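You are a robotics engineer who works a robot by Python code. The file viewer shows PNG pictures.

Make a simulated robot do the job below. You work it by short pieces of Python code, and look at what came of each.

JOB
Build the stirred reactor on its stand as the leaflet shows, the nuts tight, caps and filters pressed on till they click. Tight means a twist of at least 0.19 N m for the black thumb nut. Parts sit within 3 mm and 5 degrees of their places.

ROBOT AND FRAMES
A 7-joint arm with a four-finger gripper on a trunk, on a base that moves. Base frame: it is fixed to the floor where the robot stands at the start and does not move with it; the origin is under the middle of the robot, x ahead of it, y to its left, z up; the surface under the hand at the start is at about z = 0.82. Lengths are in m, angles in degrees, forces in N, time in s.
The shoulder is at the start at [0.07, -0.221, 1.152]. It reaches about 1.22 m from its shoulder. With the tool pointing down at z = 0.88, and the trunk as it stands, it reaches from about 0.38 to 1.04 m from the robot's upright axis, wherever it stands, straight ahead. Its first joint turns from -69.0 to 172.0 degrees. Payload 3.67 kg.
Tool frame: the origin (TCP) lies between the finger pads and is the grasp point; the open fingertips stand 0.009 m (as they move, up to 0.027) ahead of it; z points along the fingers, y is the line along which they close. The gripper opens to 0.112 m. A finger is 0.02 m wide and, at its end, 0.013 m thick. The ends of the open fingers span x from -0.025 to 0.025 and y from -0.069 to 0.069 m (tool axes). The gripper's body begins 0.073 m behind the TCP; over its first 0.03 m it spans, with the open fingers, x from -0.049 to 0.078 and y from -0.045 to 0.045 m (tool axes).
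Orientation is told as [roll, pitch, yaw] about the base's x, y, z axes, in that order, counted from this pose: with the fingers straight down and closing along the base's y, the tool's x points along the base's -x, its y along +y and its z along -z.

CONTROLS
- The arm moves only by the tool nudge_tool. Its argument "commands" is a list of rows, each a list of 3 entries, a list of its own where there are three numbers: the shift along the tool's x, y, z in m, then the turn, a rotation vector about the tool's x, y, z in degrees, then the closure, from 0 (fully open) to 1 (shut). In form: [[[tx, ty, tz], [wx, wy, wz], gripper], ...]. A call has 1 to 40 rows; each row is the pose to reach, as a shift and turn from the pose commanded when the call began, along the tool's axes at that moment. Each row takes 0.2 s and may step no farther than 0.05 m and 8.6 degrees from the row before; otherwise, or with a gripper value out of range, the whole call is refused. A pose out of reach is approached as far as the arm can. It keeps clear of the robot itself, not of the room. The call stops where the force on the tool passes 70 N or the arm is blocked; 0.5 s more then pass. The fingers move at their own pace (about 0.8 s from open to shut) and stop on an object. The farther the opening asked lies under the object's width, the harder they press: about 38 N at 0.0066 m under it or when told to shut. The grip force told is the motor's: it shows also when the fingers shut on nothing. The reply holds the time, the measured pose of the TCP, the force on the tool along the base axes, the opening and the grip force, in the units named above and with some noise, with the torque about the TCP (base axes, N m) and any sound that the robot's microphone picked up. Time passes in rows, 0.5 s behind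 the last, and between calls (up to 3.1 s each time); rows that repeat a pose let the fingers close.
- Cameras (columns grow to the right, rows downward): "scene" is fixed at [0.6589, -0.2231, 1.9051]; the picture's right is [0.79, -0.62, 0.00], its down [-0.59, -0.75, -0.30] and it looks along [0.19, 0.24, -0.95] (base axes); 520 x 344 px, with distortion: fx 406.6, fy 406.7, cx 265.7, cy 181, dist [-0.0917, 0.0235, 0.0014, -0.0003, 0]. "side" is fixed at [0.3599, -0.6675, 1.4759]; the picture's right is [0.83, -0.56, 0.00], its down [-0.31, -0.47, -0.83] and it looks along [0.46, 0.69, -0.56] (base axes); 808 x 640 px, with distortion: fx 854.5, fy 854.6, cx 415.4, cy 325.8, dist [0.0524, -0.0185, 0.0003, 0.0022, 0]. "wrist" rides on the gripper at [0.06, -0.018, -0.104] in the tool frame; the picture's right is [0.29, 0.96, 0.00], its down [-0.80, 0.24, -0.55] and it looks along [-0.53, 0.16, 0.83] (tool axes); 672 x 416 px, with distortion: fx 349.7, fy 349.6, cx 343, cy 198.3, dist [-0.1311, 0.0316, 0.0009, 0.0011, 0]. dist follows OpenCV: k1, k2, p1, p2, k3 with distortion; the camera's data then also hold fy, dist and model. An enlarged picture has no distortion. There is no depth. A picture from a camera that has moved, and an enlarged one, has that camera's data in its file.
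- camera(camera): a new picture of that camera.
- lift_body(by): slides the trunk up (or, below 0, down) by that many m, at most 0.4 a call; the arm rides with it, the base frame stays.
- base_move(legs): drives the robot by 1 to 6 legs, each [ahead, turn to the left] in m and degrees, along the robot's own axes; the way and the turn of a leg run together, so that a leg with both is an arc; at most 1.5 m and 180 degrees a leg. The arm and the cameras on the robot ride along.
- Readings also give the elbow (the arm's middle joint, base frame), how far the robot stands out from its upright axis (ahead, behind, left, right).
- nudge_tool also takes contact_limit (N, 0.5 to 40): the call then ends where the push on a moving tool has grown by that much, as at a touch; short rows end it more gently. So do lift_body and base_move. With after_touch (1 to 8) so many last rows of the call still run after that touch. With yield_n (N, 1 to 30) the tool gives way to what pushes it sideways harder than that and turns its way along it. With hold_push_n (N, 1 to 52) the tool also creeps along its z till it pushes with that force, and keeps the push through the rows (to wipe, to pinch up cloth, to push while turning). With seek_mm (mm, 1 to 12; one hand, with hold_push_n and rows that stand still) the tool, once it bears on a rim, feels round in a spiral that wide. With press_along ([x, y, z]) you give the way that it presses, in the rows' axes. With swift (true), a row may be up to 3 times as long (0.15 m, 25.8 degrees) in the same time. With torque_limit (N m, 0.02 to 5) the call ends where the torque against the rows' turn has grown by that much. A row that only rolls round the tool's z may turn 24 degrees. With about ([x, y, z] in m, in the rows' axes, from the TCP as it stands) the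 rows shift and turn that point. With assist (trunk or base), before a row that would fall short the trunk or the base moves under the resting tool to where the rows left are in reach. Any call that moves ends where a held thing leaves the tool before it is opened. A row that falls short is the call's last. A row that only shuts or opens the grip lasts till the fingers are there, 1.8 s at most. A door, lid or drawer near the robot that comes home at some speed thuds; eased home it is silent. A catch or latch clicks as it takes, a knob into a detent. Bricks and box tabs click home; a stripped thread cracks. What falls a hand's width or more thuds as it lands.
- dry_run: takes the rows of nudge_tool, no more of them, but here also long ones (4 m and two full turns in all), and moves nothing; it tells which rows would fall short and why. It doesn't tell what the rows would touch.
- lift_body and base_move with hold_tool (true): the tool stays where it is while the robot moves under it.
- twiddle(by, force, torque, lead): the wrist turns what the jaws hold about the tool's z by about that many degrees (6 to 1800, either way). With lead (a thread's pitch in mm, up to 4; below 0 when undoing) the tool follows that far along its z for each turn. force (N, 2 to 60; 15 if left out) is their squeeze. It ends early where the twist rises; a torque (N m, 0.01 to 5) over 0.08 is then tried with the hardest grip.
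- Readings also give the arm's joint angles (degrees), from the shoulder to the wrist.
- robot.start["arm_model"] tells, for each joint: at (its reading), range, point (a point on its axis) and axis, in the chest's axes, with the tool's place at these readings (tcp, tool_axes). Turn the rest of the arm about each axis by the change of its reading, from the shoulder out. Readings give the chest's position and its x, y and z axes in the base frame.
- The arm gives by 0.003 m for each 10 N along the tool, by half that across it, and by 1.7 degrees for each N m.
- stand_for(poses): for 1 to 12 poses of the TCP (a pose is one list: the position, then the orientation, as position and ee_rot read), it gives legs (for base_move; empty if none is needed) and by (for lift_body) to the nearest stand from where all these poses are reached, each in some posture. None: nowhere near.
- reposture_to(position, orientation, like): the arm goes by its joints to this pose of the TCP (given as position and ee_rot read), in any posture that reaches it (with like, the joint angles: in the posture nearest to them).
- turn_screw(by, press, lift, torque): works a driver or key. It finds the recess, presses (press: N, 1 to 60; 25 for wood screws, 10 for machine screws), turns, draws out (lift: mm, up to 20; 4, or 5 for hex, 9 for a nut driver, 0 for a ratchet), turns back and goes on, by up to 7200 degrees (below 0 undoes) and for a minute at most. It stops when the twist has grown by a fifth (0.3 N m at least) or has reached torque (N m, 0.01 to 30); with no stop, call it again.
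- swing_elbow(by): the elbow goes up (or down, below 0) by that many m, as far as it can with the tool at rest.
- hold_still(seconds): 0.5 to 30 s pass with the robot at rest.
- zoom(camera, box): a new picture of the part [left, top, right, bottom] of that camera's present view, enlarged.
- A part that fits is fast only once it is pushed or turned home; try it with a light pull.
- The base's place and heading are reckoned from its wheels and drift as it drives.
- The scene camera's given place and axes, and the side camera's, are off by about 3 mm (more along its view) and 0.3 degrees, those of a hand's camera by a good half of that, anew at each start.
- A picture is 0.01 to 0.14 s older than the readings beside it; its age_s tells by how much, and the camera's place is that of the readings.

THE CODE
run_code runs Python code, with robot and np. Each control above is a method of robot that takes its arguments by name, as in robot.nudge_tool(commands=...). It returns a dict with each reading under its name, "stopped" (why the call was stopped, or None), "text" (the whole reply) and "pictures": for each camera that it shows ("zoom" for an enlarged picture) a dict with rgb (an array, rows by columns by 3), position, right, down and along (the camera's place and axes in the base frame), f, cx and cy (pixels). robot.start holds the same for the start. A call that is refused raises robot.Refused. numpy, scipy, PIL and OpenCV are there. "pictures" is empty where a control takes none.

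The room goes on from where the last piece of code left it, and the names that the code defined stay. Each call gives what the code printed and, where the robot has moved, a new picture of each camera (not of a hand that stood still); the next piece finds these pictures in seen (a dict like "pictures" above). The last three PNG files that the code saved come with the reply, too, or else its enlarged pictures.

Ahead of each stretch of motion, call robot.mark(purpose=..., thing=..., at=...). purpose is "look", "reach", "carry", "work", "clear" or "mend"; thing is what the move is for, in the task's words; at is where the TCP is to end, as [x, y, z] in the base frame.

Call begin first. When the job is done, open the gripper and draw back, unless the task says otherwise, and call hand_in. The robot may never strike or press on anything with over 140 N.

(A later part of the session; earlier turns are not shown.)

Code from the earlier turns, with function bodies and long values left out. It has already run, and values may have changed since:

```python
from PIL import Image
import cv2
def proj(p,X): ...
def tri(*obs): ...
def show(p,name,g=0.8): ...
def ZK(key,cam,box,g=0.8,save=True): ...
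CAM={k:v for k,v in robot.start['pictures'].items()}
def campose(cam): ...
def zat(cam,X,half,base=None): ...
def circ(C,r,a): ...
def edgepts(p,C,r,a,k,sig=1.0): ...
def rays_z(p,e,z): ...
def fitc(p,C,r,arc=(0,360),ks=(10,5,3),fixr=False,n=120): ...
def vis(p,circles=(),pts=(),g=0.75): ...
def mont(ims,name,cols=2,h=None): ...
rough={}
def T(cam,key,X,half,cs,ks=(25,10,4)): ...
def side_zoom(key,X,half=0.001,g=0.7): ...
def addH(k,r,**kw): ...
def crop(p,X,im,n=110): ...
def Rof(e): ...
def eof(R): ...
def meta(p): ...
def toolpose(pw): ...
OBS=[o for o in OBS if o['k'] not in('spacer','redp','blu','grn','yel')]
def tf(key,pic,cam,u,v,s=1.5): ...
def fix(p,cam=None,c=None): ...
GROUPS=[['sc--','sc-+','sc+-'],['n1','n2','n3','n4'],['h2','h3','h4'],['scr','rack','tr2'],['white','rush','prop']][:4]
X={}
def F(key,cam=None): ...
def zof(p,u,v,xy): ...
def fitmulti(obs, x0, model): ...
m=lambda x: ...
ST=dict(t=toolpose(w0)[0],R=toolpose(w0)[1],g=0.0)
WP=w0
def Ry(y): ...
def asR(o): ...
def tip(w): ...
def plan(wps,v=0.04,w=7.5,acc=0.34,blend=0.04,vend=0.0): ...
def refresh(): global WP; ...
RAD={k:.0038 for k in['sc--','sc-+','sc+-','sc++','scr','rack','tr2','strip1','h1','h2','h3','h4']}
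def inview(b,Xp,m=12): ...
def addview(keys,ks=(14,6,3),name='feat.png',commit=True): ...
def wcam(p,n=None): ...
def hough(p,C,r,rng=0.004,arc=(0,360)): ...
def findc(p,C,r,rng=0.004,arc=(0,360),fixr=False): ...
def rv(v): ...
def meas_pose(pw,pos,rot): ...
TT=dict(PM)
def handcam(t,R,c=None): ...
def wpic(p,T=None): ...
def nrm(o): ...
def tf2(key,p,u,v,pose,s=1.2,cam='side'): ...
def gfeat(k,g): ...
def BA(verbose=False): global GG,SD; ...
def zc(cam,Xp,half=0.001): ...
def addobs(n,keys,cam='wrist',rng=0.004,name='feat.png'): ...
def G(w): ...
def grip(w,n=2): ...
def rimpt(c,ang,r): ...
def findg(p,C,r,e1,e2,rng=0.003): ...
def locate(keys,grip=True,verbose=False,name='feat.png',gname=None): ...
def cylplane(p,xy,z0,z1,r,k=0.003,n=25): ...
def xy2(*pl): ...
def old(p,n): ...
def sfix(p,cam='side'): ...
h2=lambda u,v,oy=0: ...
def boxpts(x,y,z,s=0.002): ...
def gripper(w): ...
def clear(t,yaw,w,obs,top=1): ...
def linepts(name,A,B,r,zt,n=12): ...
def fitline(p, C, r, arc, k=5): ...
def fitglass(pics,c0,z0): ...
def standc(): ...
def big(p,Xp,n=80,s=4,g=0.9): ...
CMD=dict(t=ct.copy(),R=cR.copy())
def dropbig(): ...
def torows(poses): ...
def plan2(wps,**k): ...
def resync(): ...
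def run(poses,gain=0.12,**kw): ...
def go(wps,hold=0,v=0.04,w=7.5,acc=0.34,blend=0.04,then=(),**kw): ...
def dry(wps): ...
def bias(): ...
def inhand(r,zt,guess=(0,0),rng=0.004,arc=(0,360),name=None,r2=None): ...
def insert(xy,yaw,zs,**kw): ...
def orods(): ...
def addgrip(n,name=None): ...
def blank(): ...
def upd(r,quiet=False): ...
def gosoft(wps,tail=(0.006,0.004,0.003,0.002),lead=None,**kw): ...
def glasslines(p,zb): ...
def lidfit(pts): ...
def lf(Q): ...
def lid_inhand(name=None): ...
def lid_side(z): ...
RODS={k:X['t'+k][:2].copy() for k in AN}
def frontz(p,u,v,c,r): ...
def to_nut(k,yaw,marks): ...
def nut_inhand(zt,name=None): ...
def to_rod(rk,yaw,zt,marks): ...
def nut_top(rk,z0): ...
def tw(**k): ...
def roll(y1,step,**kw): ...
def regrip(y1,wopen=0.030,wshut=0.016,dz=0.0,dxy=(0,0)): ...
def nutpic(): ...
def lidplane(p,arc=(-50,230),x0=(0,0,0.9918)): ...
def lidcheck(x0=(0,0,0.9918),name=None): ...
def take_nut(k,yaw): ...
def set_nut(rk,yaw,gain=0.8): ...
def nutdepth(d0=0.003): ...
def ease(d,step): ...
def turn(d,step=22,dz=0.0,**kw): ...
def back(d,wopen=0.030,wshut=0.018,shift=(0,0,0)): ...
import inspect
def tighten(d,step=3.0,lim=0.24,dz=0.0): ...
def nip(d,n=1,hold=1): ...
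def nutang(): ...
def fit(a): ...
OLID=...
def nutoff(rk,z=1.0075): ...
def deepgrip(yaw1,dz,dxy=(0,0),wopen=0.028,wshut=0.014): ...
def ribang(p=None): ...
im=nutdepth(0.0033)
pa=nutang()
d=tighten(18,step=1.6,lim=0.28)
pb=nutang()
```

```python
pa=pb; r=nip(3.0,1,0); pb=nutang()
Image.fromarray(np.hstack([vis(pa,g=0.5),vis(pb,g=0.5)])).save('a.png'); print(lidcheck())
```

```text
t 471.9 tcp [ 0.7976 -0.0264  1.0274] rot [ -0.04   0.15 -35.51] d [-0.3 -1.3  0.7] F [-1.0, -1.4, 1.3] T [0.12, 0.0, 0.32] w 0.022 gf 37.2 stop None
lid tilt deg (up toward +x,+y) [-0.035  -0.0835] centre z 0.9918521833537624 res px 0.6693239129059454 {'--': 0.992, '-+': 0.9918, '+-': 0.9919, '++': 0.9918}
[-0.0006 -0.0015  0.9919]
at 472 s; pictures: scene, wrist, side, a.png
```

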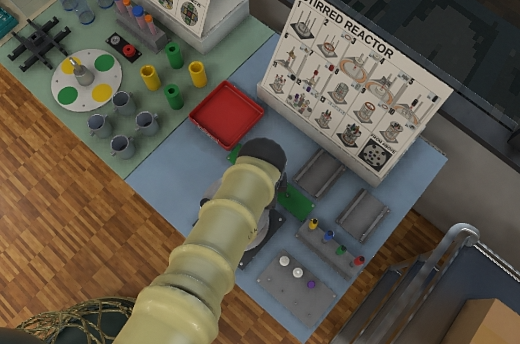

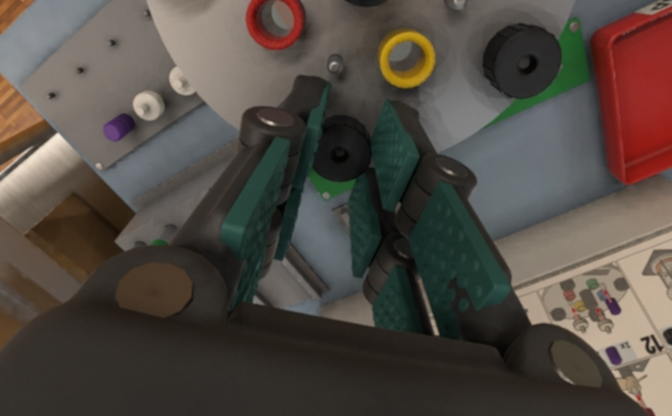

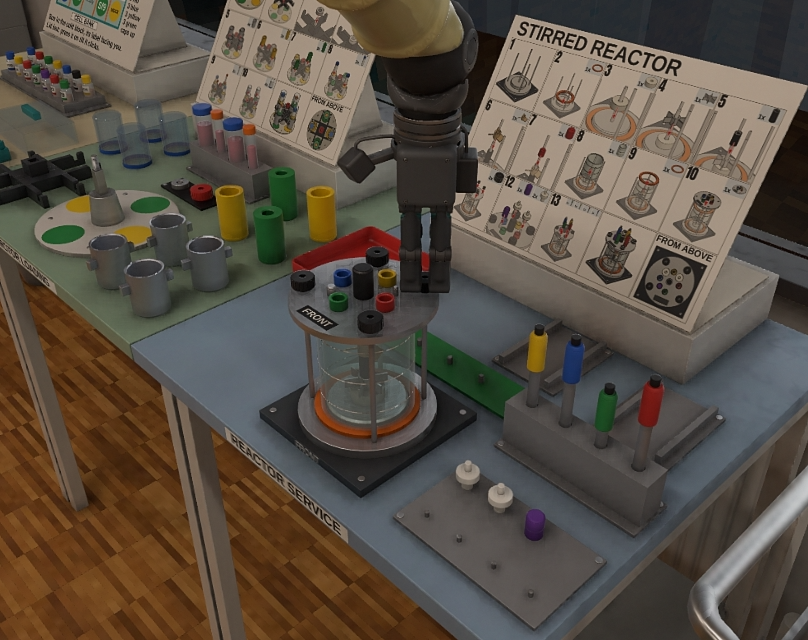

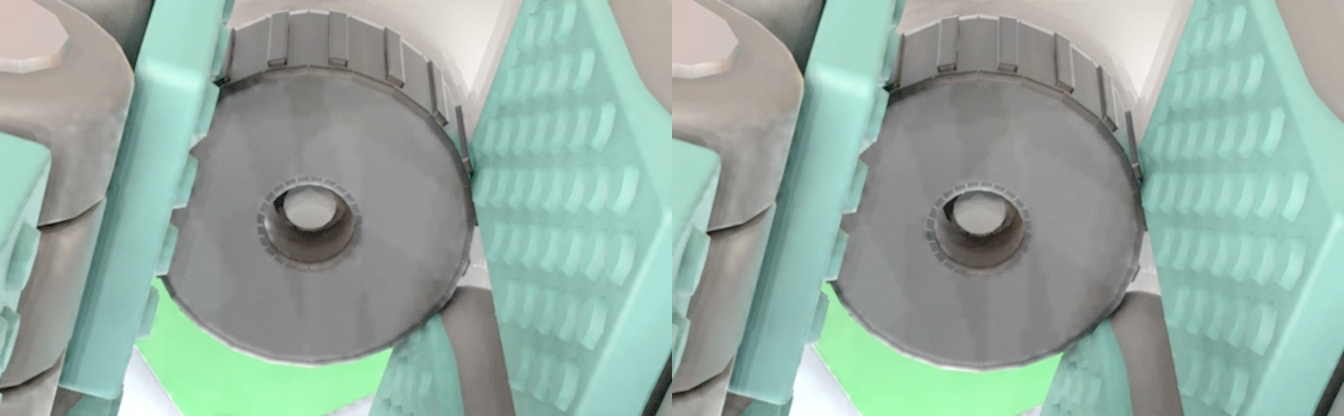

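```python
FIT={'yel':(0,1.004),'b+':(45,1.002),'blu':(90,1.004),'nip':(135,1.0025),'grn':(180,1.004),'red':(-90,1.004),'b-':(-45,1.002)}
FP={k:np.r_[fit(a),z] for k,(a,z) in FIT.items()}
L=[]
for k in('yel','b-','red'):
    p=zc('wrist',FP[k],0.013); L.append(vis(p,[(FP[k],0.01 if k in('yel','red') else 0.003)],[FP[k]],g=0.8))
Image.fromarray(np.vstack(L)).save('a.png')
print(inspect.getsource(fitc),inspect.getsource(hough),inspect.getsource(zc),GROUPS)
```

```text
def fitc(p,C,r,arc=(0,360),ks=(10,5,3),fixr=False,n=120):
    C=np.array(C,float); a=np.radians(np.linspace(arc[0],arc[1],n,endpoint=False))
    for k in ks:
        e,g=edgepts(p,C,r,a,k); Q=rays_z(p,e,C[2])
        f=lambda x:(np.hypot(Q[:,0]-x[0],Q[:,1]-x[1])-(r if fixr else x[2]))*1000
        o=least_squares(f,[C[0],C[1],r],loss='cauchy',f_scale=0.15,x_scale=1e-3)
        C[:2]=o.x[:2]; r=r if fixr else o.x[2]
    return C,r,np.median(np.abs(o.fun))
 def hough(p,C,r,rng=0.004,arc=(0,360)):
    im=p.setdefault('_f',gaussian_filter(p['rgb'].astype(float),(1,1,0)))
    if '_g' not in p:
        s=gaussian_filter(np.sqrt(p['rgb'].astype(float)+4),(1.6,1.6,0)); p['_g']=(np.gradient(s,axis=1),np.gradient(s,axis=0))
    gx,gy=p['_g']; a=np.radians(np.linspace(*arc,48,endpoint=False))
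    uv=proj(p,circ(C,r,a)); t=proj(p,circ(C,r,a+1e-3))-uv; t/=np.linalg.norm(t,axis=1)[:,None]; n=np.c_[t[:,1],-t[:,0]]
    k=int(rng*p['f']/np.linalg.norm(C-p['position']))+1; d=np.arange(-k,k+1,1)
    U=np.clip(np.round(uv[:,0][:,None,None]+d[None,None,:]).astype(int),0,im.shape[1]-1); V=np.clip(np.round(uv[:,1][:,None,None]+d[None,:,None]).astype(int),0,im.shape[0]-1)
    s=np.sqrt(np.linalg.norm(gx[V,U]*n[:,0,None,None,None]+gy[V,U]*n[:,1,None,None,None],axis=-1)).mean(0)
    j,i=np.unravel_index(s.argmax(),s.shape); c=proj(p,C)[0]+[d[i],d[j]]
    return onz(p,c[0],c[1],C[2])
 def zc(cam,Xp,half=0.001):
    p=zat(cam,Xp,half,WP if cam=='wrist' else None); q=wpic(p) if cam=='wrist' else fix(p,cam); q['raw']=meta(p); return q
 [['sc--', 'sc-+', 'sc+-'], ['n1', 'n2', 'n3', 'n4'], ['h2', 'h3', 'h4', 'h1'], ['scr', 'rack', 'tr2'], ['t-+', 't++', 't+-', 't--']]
at 472 s; pictures: a.png
```

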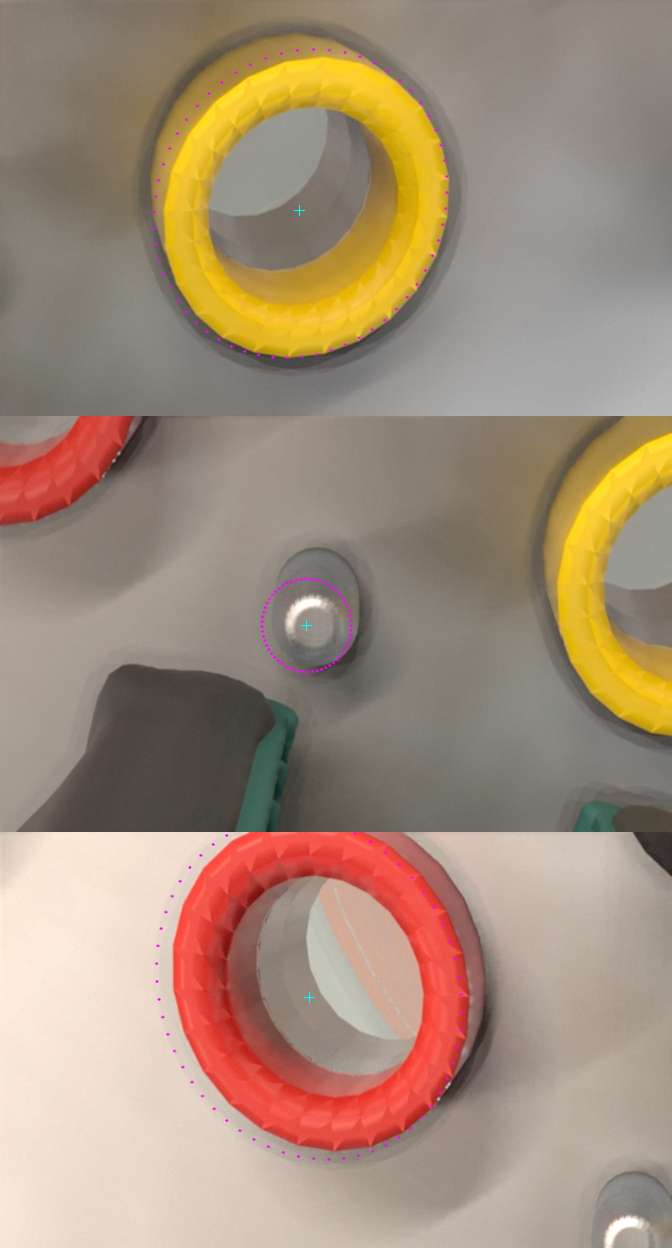

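```python
for k in('yel','blu','grn','red'): rough['P'+k]=np.r_[FP[k][:2],1.0033]; RAD['P'+k]=0.0094
for rk in RODS: rough['N'+rk]=np.r_[RODS[rk],1.0075]; RAD['N'+rk]=0.00335
GROUPS+= [['Pyel','Pblu','Pgrn','Pred'],['N--','N-+','N+-','N++']]
L=[]
for cam,ks in(('wrist',('Pyel','Pred','N++')),('side',('Pblu','Pgrn','Pred','N--','N-+'))):
    for k in ks:
        p=zc(cam,rough[k],RAD[k]*1.3+0.003); C1,r1,e1=findc(p,rough[k],RAD[k],0.002); print(cam,k,np.round((C1-rough[k])*1000,2),round(r1*2000,2),round(e1,3))
        L.append(cv2.resize(crop(p,C1,vis(p,[(C1,r1)],[C1]),170 if cam=='wrist' else 90),(340,340)))
mont(L,'a.png',cols=4)
```

```text
wrist Pyel [0.71 0.12 0.  ] 19.09 0.072
wrist Pred [0.   0.35 0.  ] 18.99 0.066
wrist N++ [ 0.41 -0.09  0.  ] 6.72 0.021
side Pblu [0.33 0.31 0.  ] 19.29 0.097
side Pgrn [0.53 0.65 0.  ] 19.65 0.069
side Pred [0.75 0.95 0.  ] 19.06 0.114
side N-- [-0.08 -0.1   0.  ] 6.53 0.064
side N-+ [-0.02 -0.05  0.  ] 6.69 0.052
at 472 s; pictures: a.png
```

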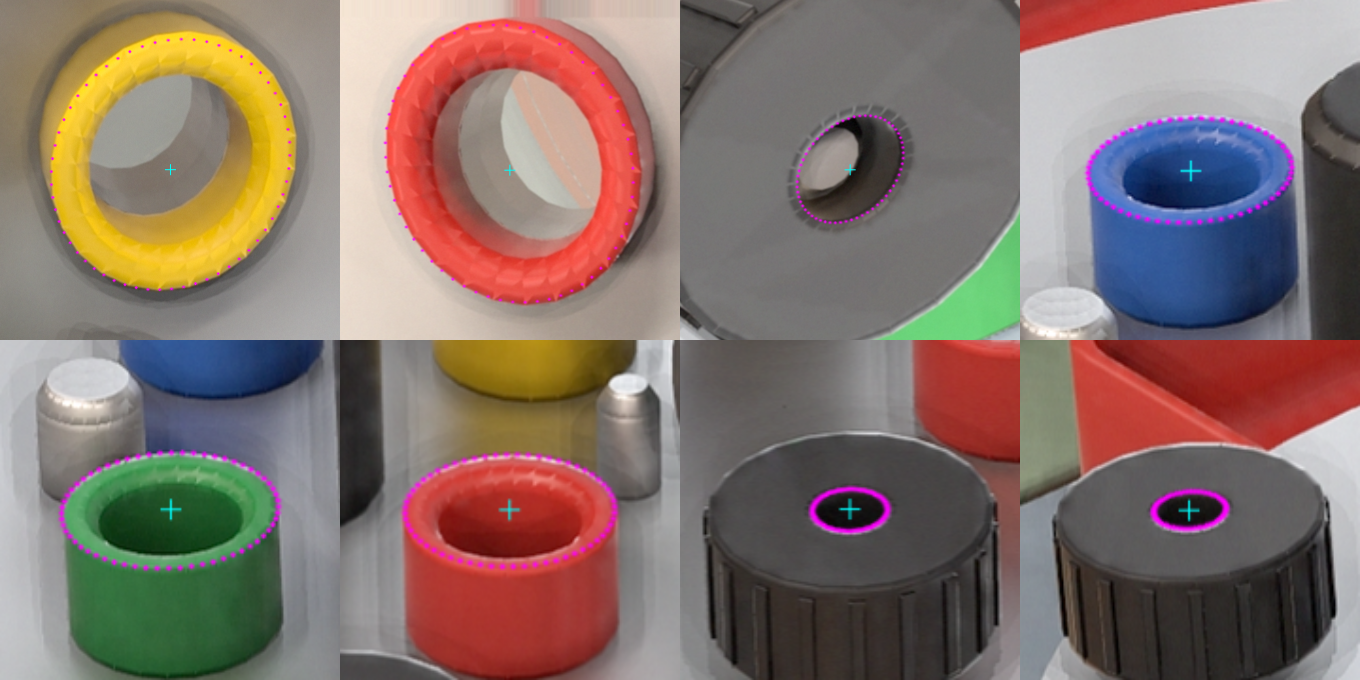

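```python
def addobs(n,keys,cam='wrist',rng=0.003,name='feat.png'):
    L=[]
    for k in keys:
        Xp=X.get(k,rough.get(k))
        if not inview(WP if cam=='wrist' else CAM[cam],Xp): continue
        p=zc(cam,Xp,RAD[k]*1.3+0.003); C1,r,e=findc(p,Xp,RAD[k],rng); port=k[0]=='P'
        ok=e<(0.125 if port else 0.07) and abs(r-RAD[k])<(0.0004 if port else 0.0003)
        print(k,np.round((C1-Xp)*1000,2),round(r*2000,1),round(e,3),ok,end=' | ')
        if ok: OBS.append(dict(k=k,cam=cam,p=p['raw'],u=proj(p,C1)[0],pose=n,s=(1.8 if port else 0.8)*max(1,p['f']/np.linalg.norm(Xp-p['position'])/5000)))
        im=cv2.resize(crop(p,C1,vis(p,[(C1,r)],[C1]),170 if port and cam=='wrist' else 100),(200,200)); cv2.putText(im,k+(' ok' if ok else ' no'),(2,12),0,0.45,(255,255,0)); L.append(im)
    print()
    if L and name: mont(L,name,cols=6)
for k in('yel','blu','grn','red'): RAD['P'+k]=0.00955; rough['P'+k][2]=1.0036
addobs(0,['Pblu','Pgrn','Pred','N--','N-+'],cam='side',name=None)
GROUPS[-2:]=[['Pyel','Pblu','Pgrn','Pred'],['N--','N-+','N+-','N++']]
n=locate(['Pyel','Pred','N++'],name=None)
print({k:np.round(X[k],4) for k in X if k[0] in 'PN'})
CMD['t']=ST['t'].copy()
robot.mark(purpose='reach',thing='black thumb nut',at=[*RODS['++'],1.028])
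grip(0.028,1); t=CMD['t'].copy(); c=RODS['++']
gosoft([([t[0],t[1],1.056],-36,None),([*c,1.056],-36,None),([*c,1.039],-36,None)],tail=(0.004,0.003,0.002),acc=0.25,blend=0.015)
n=locate(['N++','Pblu','Pred','N--','N+-','Pgrn'],name='a.png'); print('bias',bias()*1000,'off',(ST['t'][:2]-c)*1000)
```

```text
Pblu [ 0.09 -0.13  0.  ] 19.3 0.083 True | Pgrn [0.31 0.23 0.  ] 19.6 0.055 True | Pred [0.23 0.08 0.  ] 19.8 0.113 True | N-- [-0.07 -0.09  0.  ] 6.6 0.061 True | N-+ [-0.03 -0.07  0.  ] 6.7 0.05 True | 
Pyel [0.45 0.36 0.  ] 19.5 0.015 True | Pred [0.01 0.73 0.  ] 19.4 0.017 True | N++ [ 0.41 -0.09  0.  ] 6.7 0.018 True | 
side screws 1 [ 2.2 -2.3]
cost 110.3 n 335 wrist [ 1.7733 -0.3546  0.7211] [-0.215  -0.0959 -0.0846] sd [0.09 0.36 0.54]
plate screw [ 0.8375 -0.122   0.8257] pose errs {40: [np.float64(-0.2), np.float64(-0.7), np.float64(0.5)], 41: [np.float64(0.1), np.float64(0.0), np.float64(0.1)], 42: [np.float64(0.0), np.float64(-0.1), np.float64(-0.2)], 43: [np.float64(0.1), np.float64(-0.4), np.float64(0.5)]}
tool [ 0.7977 -0.0267  1.0279] [ -0.05   0.15 -35.51]
{'N++': array([0.7846, 0.0482, 1.0075]), 'N-+': array([0.6903, 0.0475, 1.0075]), 'N--': array([ 0.7101, -0.0589,  1.0075]), 'Pblu': array([0.7314, 0.0347, 1.0036]), 'Pgrn': array([ 0.7043, -0.0049,  1.0036]), 'Pred': array([ 0.7439, -0.0319,  1.0036]), 'Pyel': array([0.7714, 0.0076, 1.0036])}
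t 472.5 tcp [ 0.7977 -0.0261  1.0271] rot [ -0.1    0.17 -36.07] d [-0.3 -0.2  0.3] F [0.5, -0.5, 0.0] T [0.0, -0.02, 0.0] w 0.0282 gf 0.0 stop None
    ['mean force: [0.09, -0.3, 0.15]']
t 474.8 tcp [0.7827 0.0486 1.0392] rot [ -0.12   0.17 -34.87] d [-0.2 -1.5  0.7] F [-0.5, -0.1, -0.7] T [0.05, -0.01, -0.03] w 0.0282 gf 0.0 stop None
    err [-1.1  0.2  0.2] [-0.    0.21  1.13]
N++ [-0.38  0.35  0.  ] 6.7 0.026 True | Pblu [0.46 0.22 0.  ] 19.2 0.07 True | Pred [ 0.35 -0.37  0.  ] 19.5 0.026 True | N-- [-0.02 -0.66  0.  ] 6.8 0.034 True | N+- [2.54 1.65 0.  ] 6.7 0.073 False | 
side screws 0 [1.7 5.1]
cost 116.4 n 339 wrist [ 1.7757 -0.3663  0.7354] [-0.2155 -0.0957 -0.0838] sd [0.09 0.36 0.54]
plate screw [ 0.8375 -0.122   0.8257] pose errs {41: [np.float64(0.1), np.float64(0.0), np.float64(0.1)], 42: [np.float64(0.0), np.float64(-0.1), np.float64(-0.2)], 43: [np.float64(0.1), np.float64(-0.3), np.float64(0.4)], 44: [np.float64(0.0), np.float64(0.0), np.float64(-0.1)]}
tool [0.7827 0.0487 1.039 ] [ -0.12   0.17 -34.87]
bias [-0.9501  0.2687 -0.0116] off [-1.0814  0.2985]
at 475 s; pictures: scene, wrist, side, a.png
```

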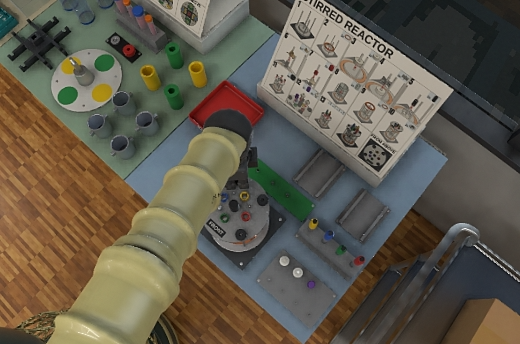

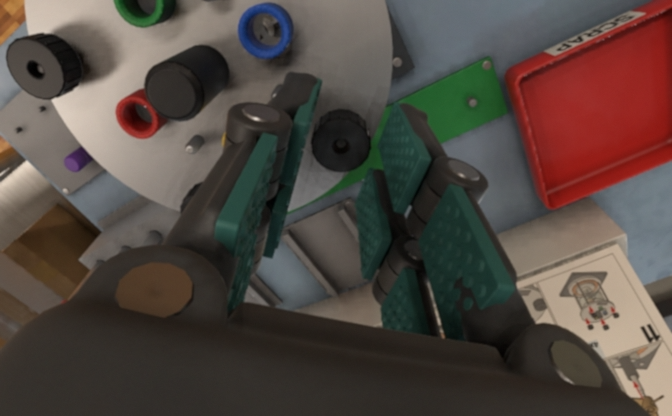

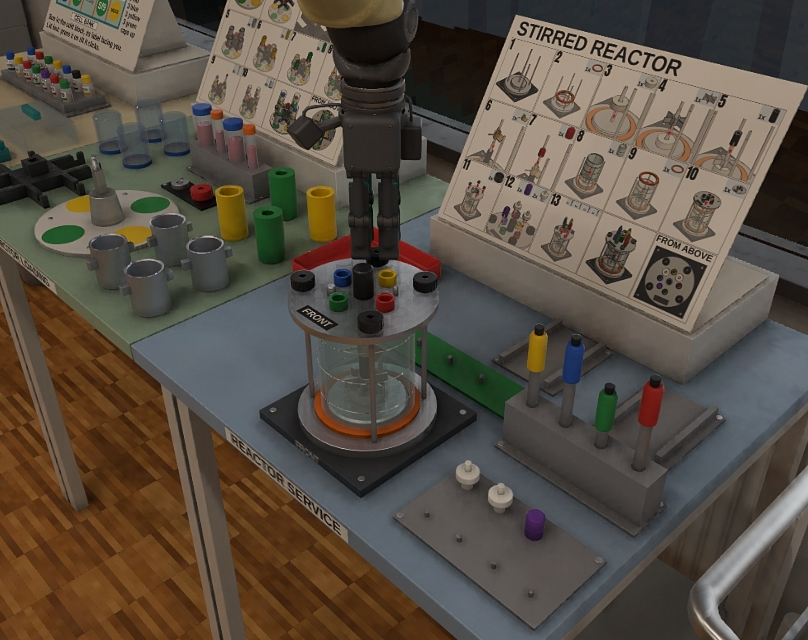

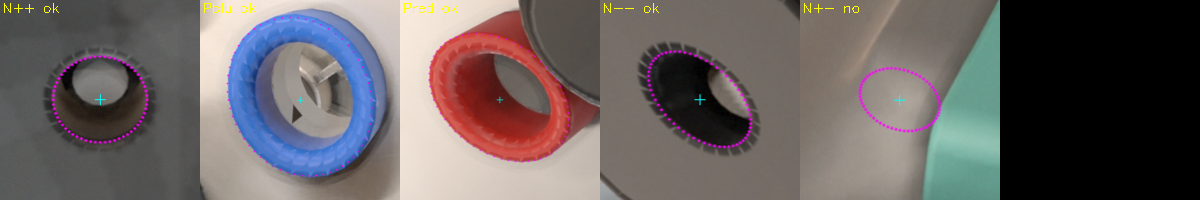

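```python
def seatgrip(rk,yaw,z=1.028,gain=0.8):
    CMD['t']=CMD['t']+gain*bias(); c=X.get('N'+rk,np.r_[RODS[rk],0])[:2]; Rq=asR(float(yaw)); z0=ST['t'][2]
    ps=[(np.r_[c,zz],Rq,ST['g']) for zz in(z0-0.002,z0-0.005,z+0.003,z+0.001,z)]+[(np.r_[c,z],Rq,G(0.014))]
    return run(ps,gain=0)
print(X['N++']); r=seatgrip('++',-38)
robot.mark(purpose='work',thing='black thumb nut',at=[*RODS['++'],1.028])
nutdepth(0.0033); pa=nutang()
d=tighten(14,step=1.6,lim=0.28); pb=nutang()
Image.fromarray(np.hstack([vis(pa,g=0.5),vis(pb,g=0.5)])).save('a.png')
```

```text
[0.7845 0.0482 1.0075]
t 476.3 tcp [0.7852 0.0481 1.0282] rot [ -0.23   0.28 -36.83] d [0.6 0.8 0.7] F [-3.0, -1.7, 0.7] T [-0.01, 0.01, 0.02] w 0.0229 gf 29.9 stop None
rod tip below nut top mm 3.27 fit 3.95 0.022 | grip depth mm 4.08 tips z by nut 1.0034
t 480.2 tcp [0.7841 0.0483 1.0272] rot [ -0.25   0.1  -50.12] d [-1.4 -1.  -0.6] F [-2.4, -1.9, 0.8] T [-0.01, 0.01, 0.29] w 0.0219 gf 35.1 stop None
turned 14 | None | ['ft_torque: [-0.01, 0.01, 0.29]']
at 480 s; pictures: scene, wrist, side, a.png
```

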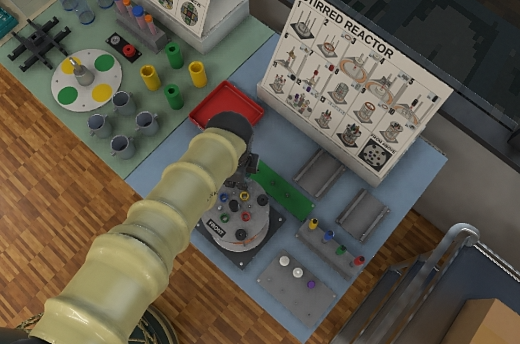

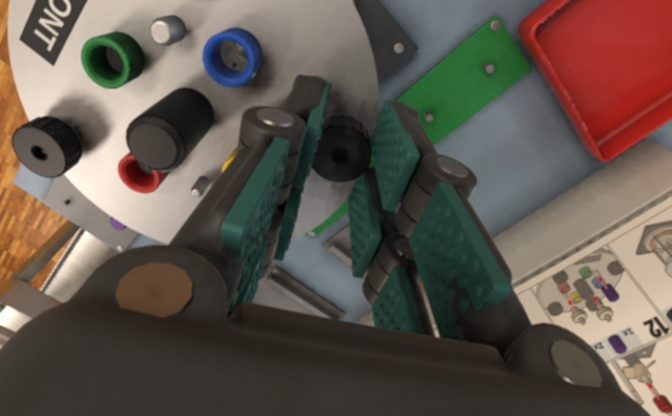

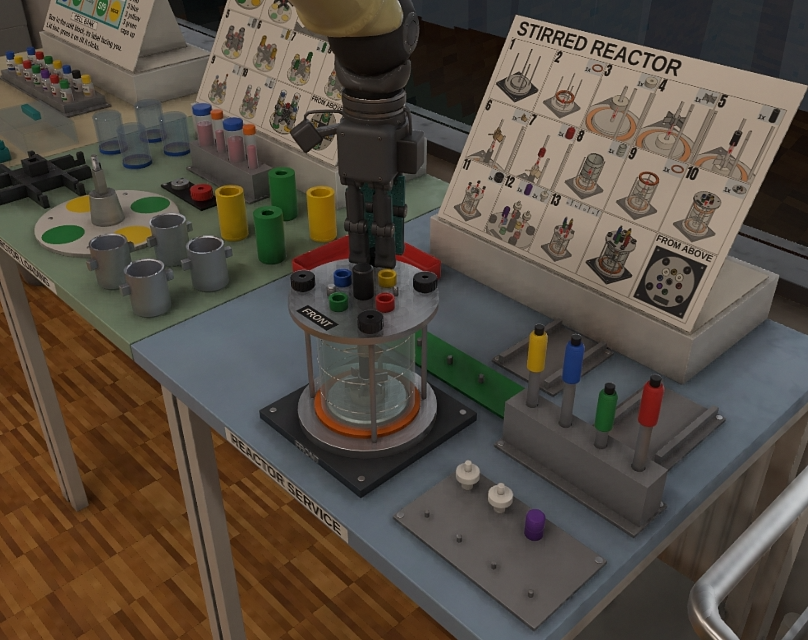

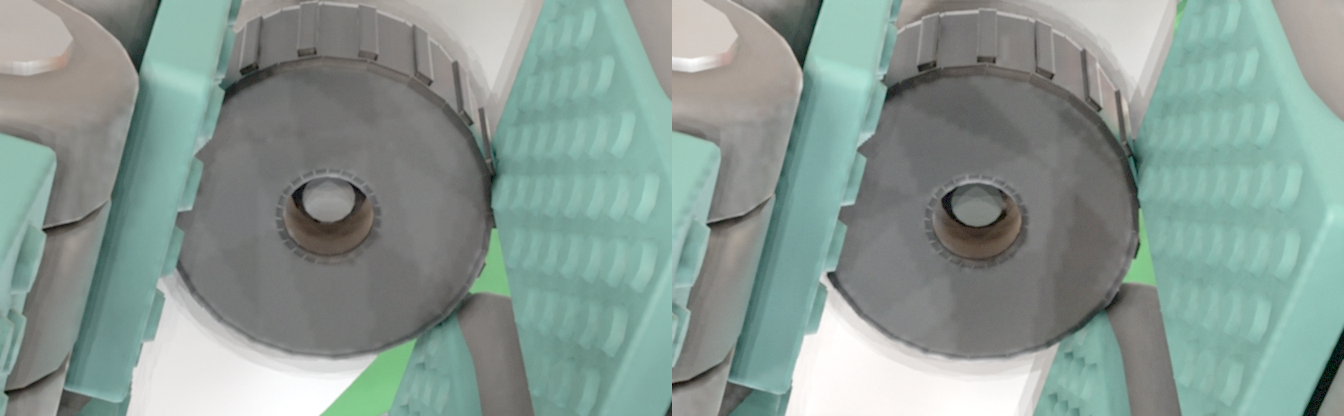

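```python
CMD['t']=ST['t'].copy()
robot.mark(purpose='reach',thing='black thumb nut',at=[*RODS['--'],1.028])
grip(0.028,1); CMD['t']=ST['t'].copy(); CMD['R']=ST['R'].copy(); t=CMD['t'].copy(); c=X['N--'][:2]
gosoft([([t[0],t[1],1.072],-50,None),([*c,1.072],-26,G(0.031)),([*c,1.039],-26,None)],tail=(0.004,0.003,0.002),acc=0.25,blend=0.015)
n=locate(['N--','sc--','Pgrn','Pred','N-+'],name='a.png'); print('bias',bias()*1000,'off',(ST['t'][:2]-X['N--'][:2])*1000)
```

```text
t 481.2 tcp [0.7842 0.0479 1.0298] rot [ -0.31  -0.05 -51.01] d [ 2.  -0.8 -0.1] F [-2.2, -1.8, 4.4] T [-0.16, 0.04, -0.06] w 0.0283 gf 2.0 stop None
    ['mean force: [-1.22, -0.78, 2.91]']
t 484.1 tcp [ 0.7103 -0.0582  1.036 ] rot [  0.02  -0.24 -26.29] d [ 2.6 -0.5 -0.9] F [-0.5, -0.5, -0.2] T [-0.01, 0.02, -0.03] w 0.0301 gf 0.0 stop None
    err [ 0.3  0.9 -3. ] [-0.09 -0.22 -0.29]
N-- [ 0.48 -0.2   0.  ] 6.7 0.031 True | sc-- [ 0.61 -0.31  0.  ] 7.5 0.033 True | Pgrn [ 0.37 -0.04  0.  ] 19.3 0.039 True | Pred [-2.51  2.52  0.  ] 19.1 0.098 True | N-+ [ 0.31 -0.3   0.  ] 6.7 0.015 True | 
side screws 4 [-4.2  1.8]
cost 151.4 n 348 wrist [ 1.7775 -0.373   0.7183] [-0.2154 -0.0955 -0.0836] sd [0.09 0.36 0.54]
plate screw [ 0.8375 -0.122   0.8257] pose errs {42: [np.float64(0.0), np.float64(-0.1), np.float64(-0.2)], 43: [np.float64(0.1), np.float64(-0.3), np.float64(0.4)], 44: [np.float64(0.0), np.float64(0.0), np.float64(-0.2)], 45: [np.float64(-0.3), np.float64(0.1), np.float64(-0.1)]}
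big Pred wrist 45 [-7.   7.6]
big ('s', -1, -1, 1) side 45 [ 2.8 -1.1]
tool [ 0.71   -0.0581  1.036 ] [  0.02  -0.24 -26.29]
bias [-0.0564  0.9023 -2.6708] off [-0.0505  1.0346]
at 484 s; pictures: scene, wrist, side, a.png
```

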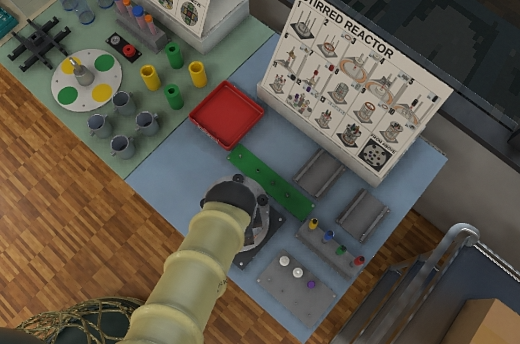

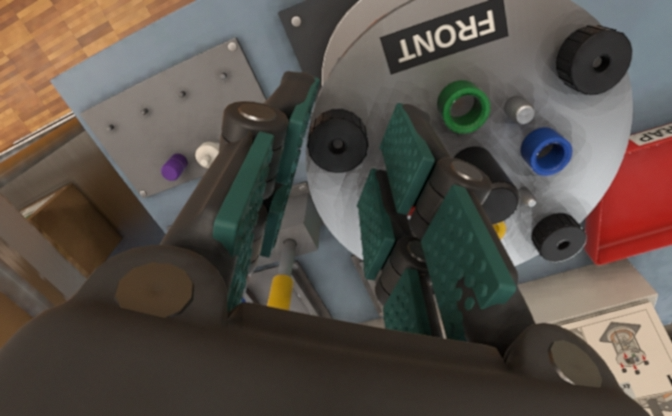

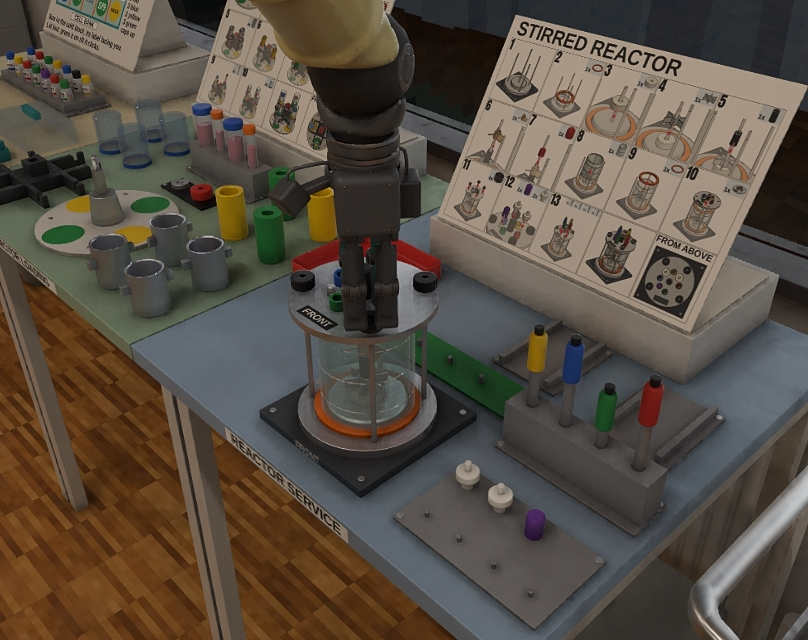

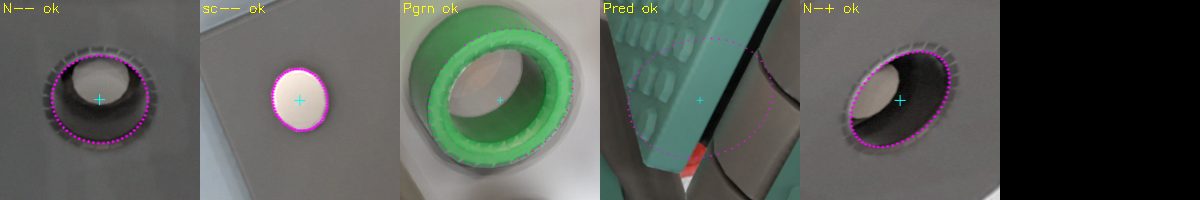

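```python
OBS[:]=[o for o in OBS if not(o['k']=='Pred' and o['pose']==45)]
BA(); ST['t'],ST['R']=TT[45]
b=bias(); CMD['t']=CMD['t']+[0,0,b[2]]
r=seatgrip('--',-26,z=1.0272)
robot.mark(purpose='work',thing='black thumb nut',at=[*RODS['--'],1.027])
nutdepth(0.0033); pa=nutang()
d=tighten(52,step=2.0,lim=0.28); pb=nutang(); nutdepth(0.0033)
Image.fromarray(np.hstack([vis(pa,g=0.5),vis(pb,g=0.5)])).save('a.png')
```

```text
cost 116.0 n 347 wrist [ 1.7673 -0.3494  0.7222] [-0.2134 -0.0931 -0.0816] sd [0.08 0.35 0.54]
plate screw [ 0.8375 -0.122   0.8257] pose errs {42: [np.float64(0.0), np.float64(-0.1), np.float64(-0.2)], 43: [np.float64(0.1), np.float64(-0.1), np.float64(0.4)], 44: [np.float64(0.0), np.float64(-0.0), np.float64(-0.2)], 45: [np.float64(-0.5), np.float64(0.2), np.float64(-0.2)]}
t 485.6 tcp [ 0.7093 -0.0585  1.0275] rot [  0.11  -0.05 -25.83] d [ 0.4  0.2 -0.4] F [-1.1, 0.4, -0.3] T [-0.02, 0.01, 0.02] w 0.023 gf 29.3 stop None
    err [-0.7  0.7  0.3] [ 0.08 -0.1   0.17]
rod tip below nut top mm 3.26 fit 3.89 0.036 | grip depth mm 8.09 tips z by nut 0.9994
t 493.0 tcp [ 0.7103 -0.0595  1.0269] rot [  0.34   0.33 -60.  ] d [ 1.5 -0.  -0.2] F [-0.2, 0.6, 0.2] T [0.09, 0.02, -0.13] w 0.0225 gf 36.7 stop stopped in row 18: the torque grew by the amount asked; the commanded pose is now the measured one
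    ['stopped in row 18: the torque grew by the amount asked; the commanded pose is now the measured one']
turned 34.2 | stopped in row 18: the torque grew by the amount asked; the commanded pose is now the measured one | ['ft_torque: [0.09, 0.02, -0.13]', 'stopped in row 18: the torque grew by the amount asked; the commanded pose is now the measured one']
rod tip below nut top mm 3.23 fit 3.9 0.025 | grip depth mm 6.93 tips z by nut 1.0005
at 493 s; pictures: scene, wrist, side, a.png
```

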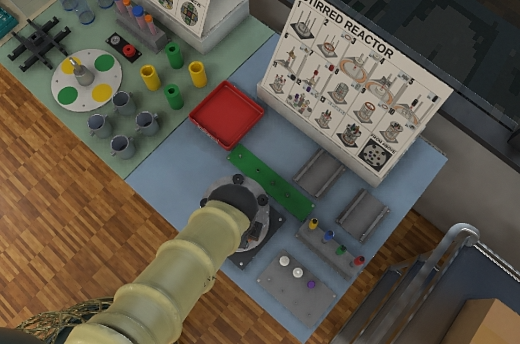

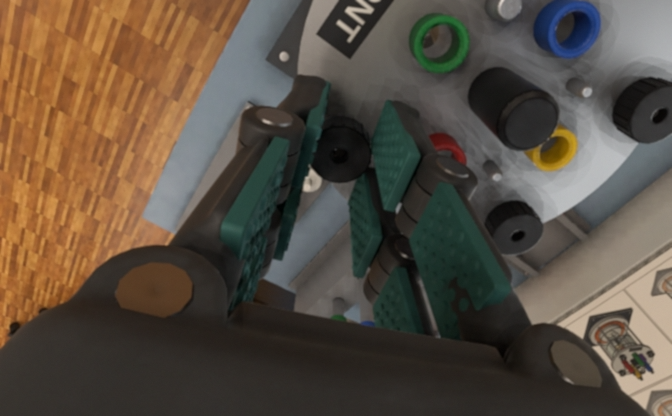

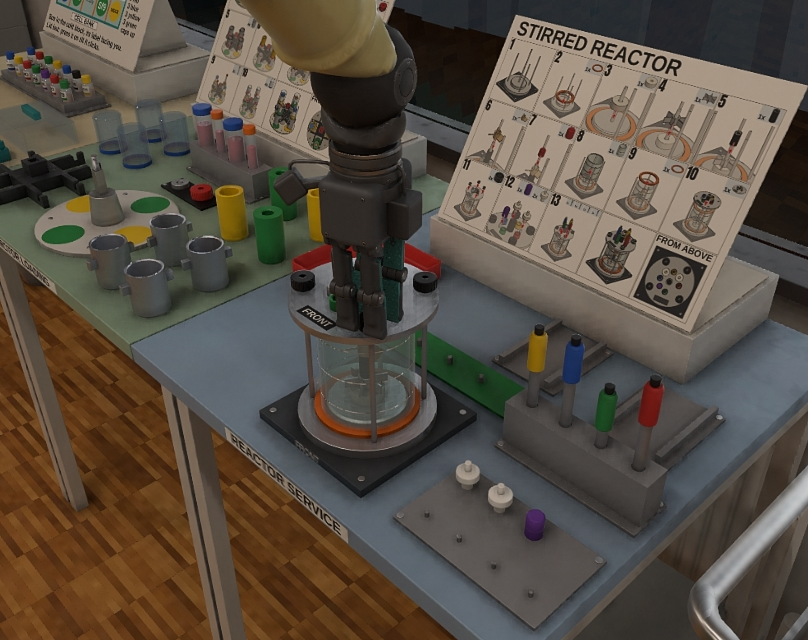

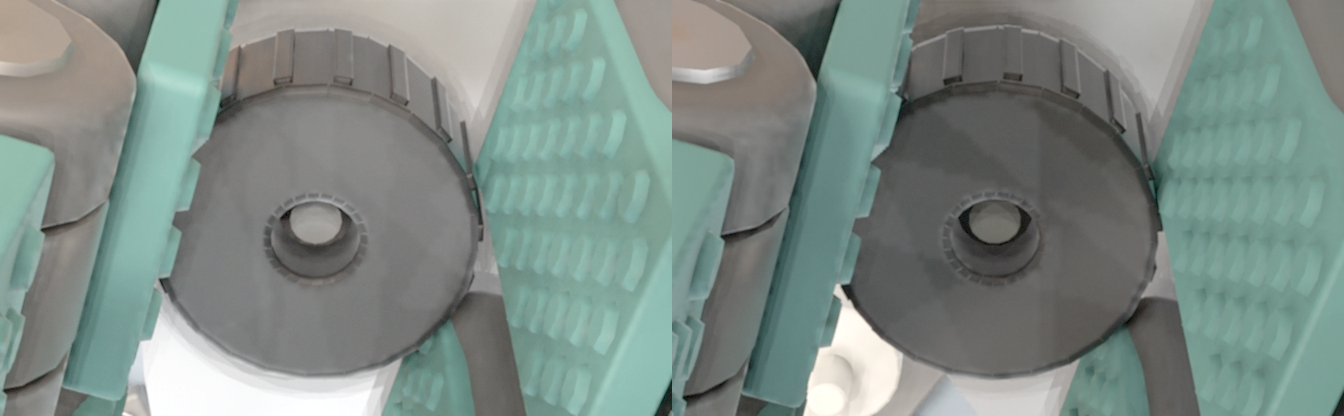

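```python
r=nip(2.6,1,0); print(lidcheck())
n=locate(['Pgrn','Pblu','Pyel','N++','N+-'],name='b.png')
L=[]
for k in('nip','b+','b-'):
    p=zc('wrist',FP[k],0.008); L.append(vis(p,[(FP[k],0.005 if k=='nip' else 0.003)],[FP[k]],g=0.8))
Image.fromarray(np.vstack(L)).save('a.png')
print({k:np.round(X[k],4) for k in X if k[0] in 'PN'})
```

```text
t 493.4 tcp [ 0.7095 -0.0595  1.0273] rot [  0.28   0.38 -61.57] d [-0.1 -0.1  0.5] F [1.5, -1.2, 1.2] T [0.0, 0.01, 0.29] w 0.0225 gf 36.3 stop None
lid tilt deg (up toward +x,+y) [ 0.0344 -0.078 ] centre z 0.9919084552529045 res px 0.8745990456705124 {'--': 0.992, '-+': 0.9918, '+-': 0.992, '++': 0.9919}
[ 0.0006 -0.0014  0.9919]
Pgrn [-0.22 -0.26  0.  ] 19.3 0.059 True | Pblu [-0.03 -0.53  0.  ] 19.4 0.037 True | Pyel [-0.43 -1.03  0.  ] 19.4 0.053 True | N+- [-0.29 -1.09  0.  ] 6.6 0.022 True | 
side screws 4 [ 3.3 -1.4]
cost 128.8 n 355 wrist [ 1.7845 -0.3701  0.6899] [-0.2147 -0.0926 -0.0845] sd [0.08 0.35 0.54]
plate screw [ 0.8375 -0.122   0.8257] pose errs {43: [np.float64(0.1), np.float64(-0.1), np.float64(0.4)], 44: [np.float64(0.0), np.float64(-0.0), np.float64(-0.2)], 45: [np.float64(-0.5), np.float64(0.2), np.float64(-0.1)], 46: [np.float64(0.9), np.float64(0.5), np.float64(-0.1)]}
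big N+- wrist 46 [-3.  -0.7]
tool [ 0.7104 -0.0591  1.0271] [  0.28   0.39 -61.56]
{'N++': array([0.7843, 0.0484, 1.0075]), 'N-+': array([0.6901, 0.0473, 1.0076]), 'N--': array([ 0.71  , -0.0592,  1.0076]), 'Pblu': array([0.7318, 0.0348, 1.0035]), 'Pgrn': array([ 0.7044, -0.0047,  1.0035]), 'Pred': array([ 0.7441, -0.0319,  1.0035]), 'Pyel': array([0.7716, 0.0076, 1.0035]), 'N+-': array([ 0.7975, -0.027 ,  1.0076])}
at 493 s; pictures: scene, wrist, side, b.png, a.png
```

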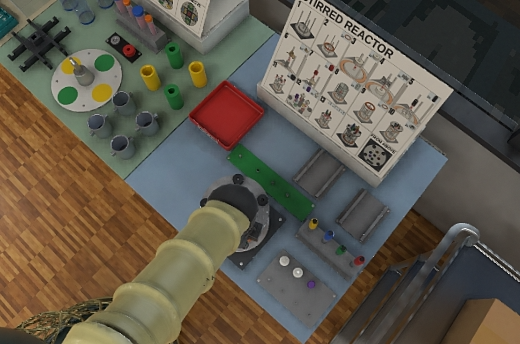

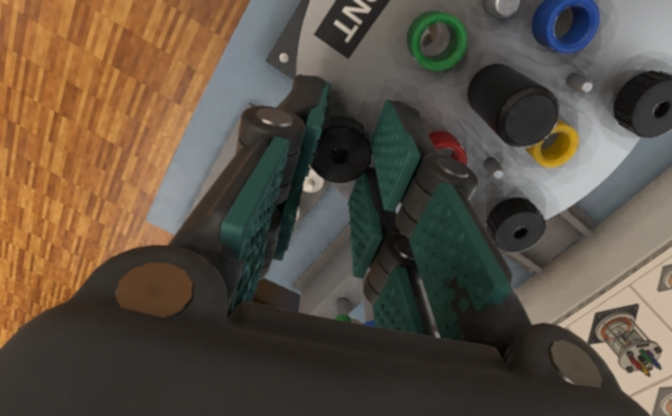

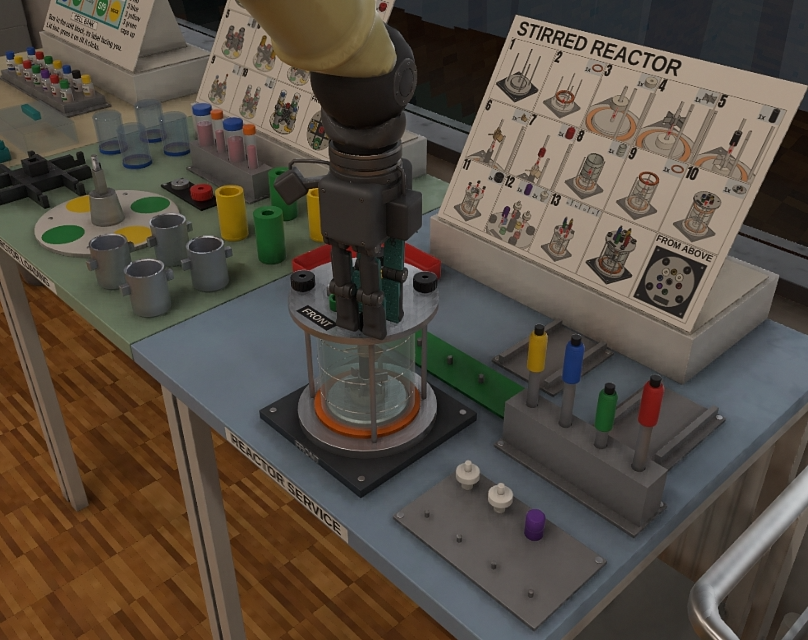

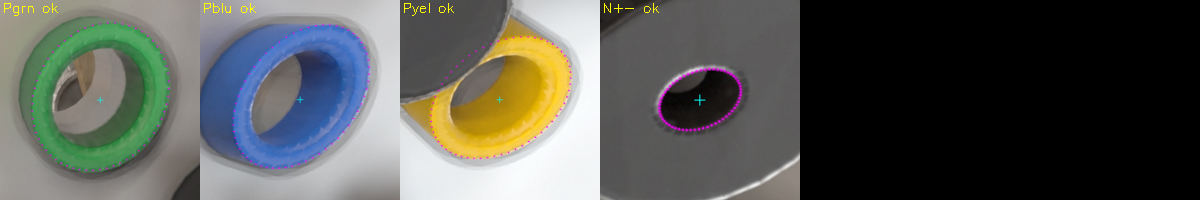

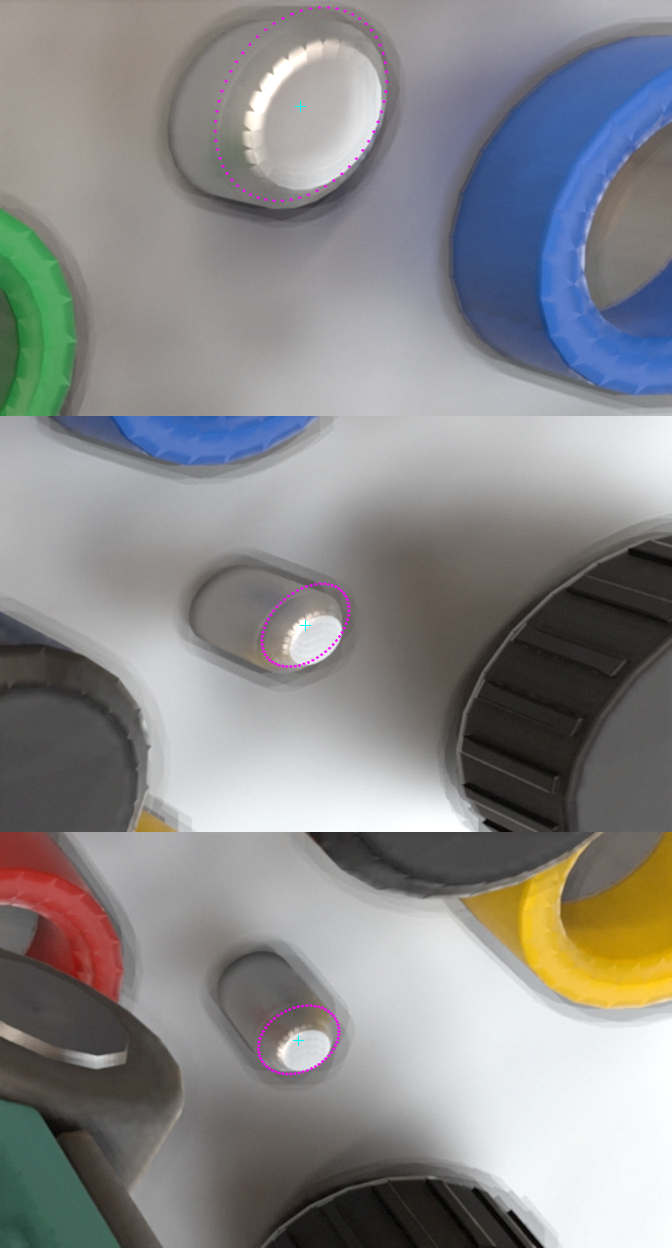

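```python
LC2=np.mean([X['P'+k][:2] for k in('yel','blu','grn','red')],0); dv=(X['Pyel']-X['Pgrn'])[:2]+np.array([1,-1])*(X['Pblu']-X['Pred'])[[1,0]]
LY2=np.degrees(np.arctan2(dv[1],dv[0])); print(LC2,LY2)
def fit(a): return LC2+0.034*np.array([np.cos(np.radians(LY2+a)),np.sin(np.radians(LY2+a))])
FP={k:np.r_[fit(a),z] for k,(a,z) in FIT.items()}; print(FP)
f1=np.r_[rough['f1'][:2]]; f2=np.r_[rough['f2'][:2]]; pu=np.array([0.7826,-0.2425])
p=zc('side',np.r_[f2,0.84],0.03)
cs=[]
for q in(f1,f2): cs+=[(np.r_[q,0.858],0.0035),(np.r_[q,0.846],0.012),(np.r_[q,0.8385],0.012),(np.r_[q,0.8248],0.00575)]
cs+=[(np.r_[pu,0.851],0.009),(np.r_[pu,0.8248],0.009)]
Image.fromarray(cv2.resize(vis(p,cs,g=0.8),None,fx=1.6,fy=1.6,interpolation=cv2.INTER_CUBIC)).save('a.png')
z=robot.zoom(camera='side',box=[470,185,550,260]); Image.fromarray(z['pictures']['zoom']['rgb']).save('b.png')
z=robot.zoom(camera='side',box=[625,232,715,322]); Image.fromarray(z['pictures']['zoom']['rgb']).save('c.png')
```

```text
[0.738  0.0015] 10.40041000571485
{'yel': array([0.7714, 0.0076, 1.004 ]), 'b+': array([0.7573, 0.0295, 1.002 ]), 'blu': array([0.7318, 0.0349, 1.004 ]), 'nip': array([0.71  , 0.0208, 1.0025]), 'grn': array([ 0.7045, -0.0047,  1.004 ]), 'red': array([ 0.7441, -0.032 ,  1.004 ]), 'b-': array([ 0.766 , -0.0178,  1.002 ])}
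at 493 s; pictures: a.png, b.png, c.png
```

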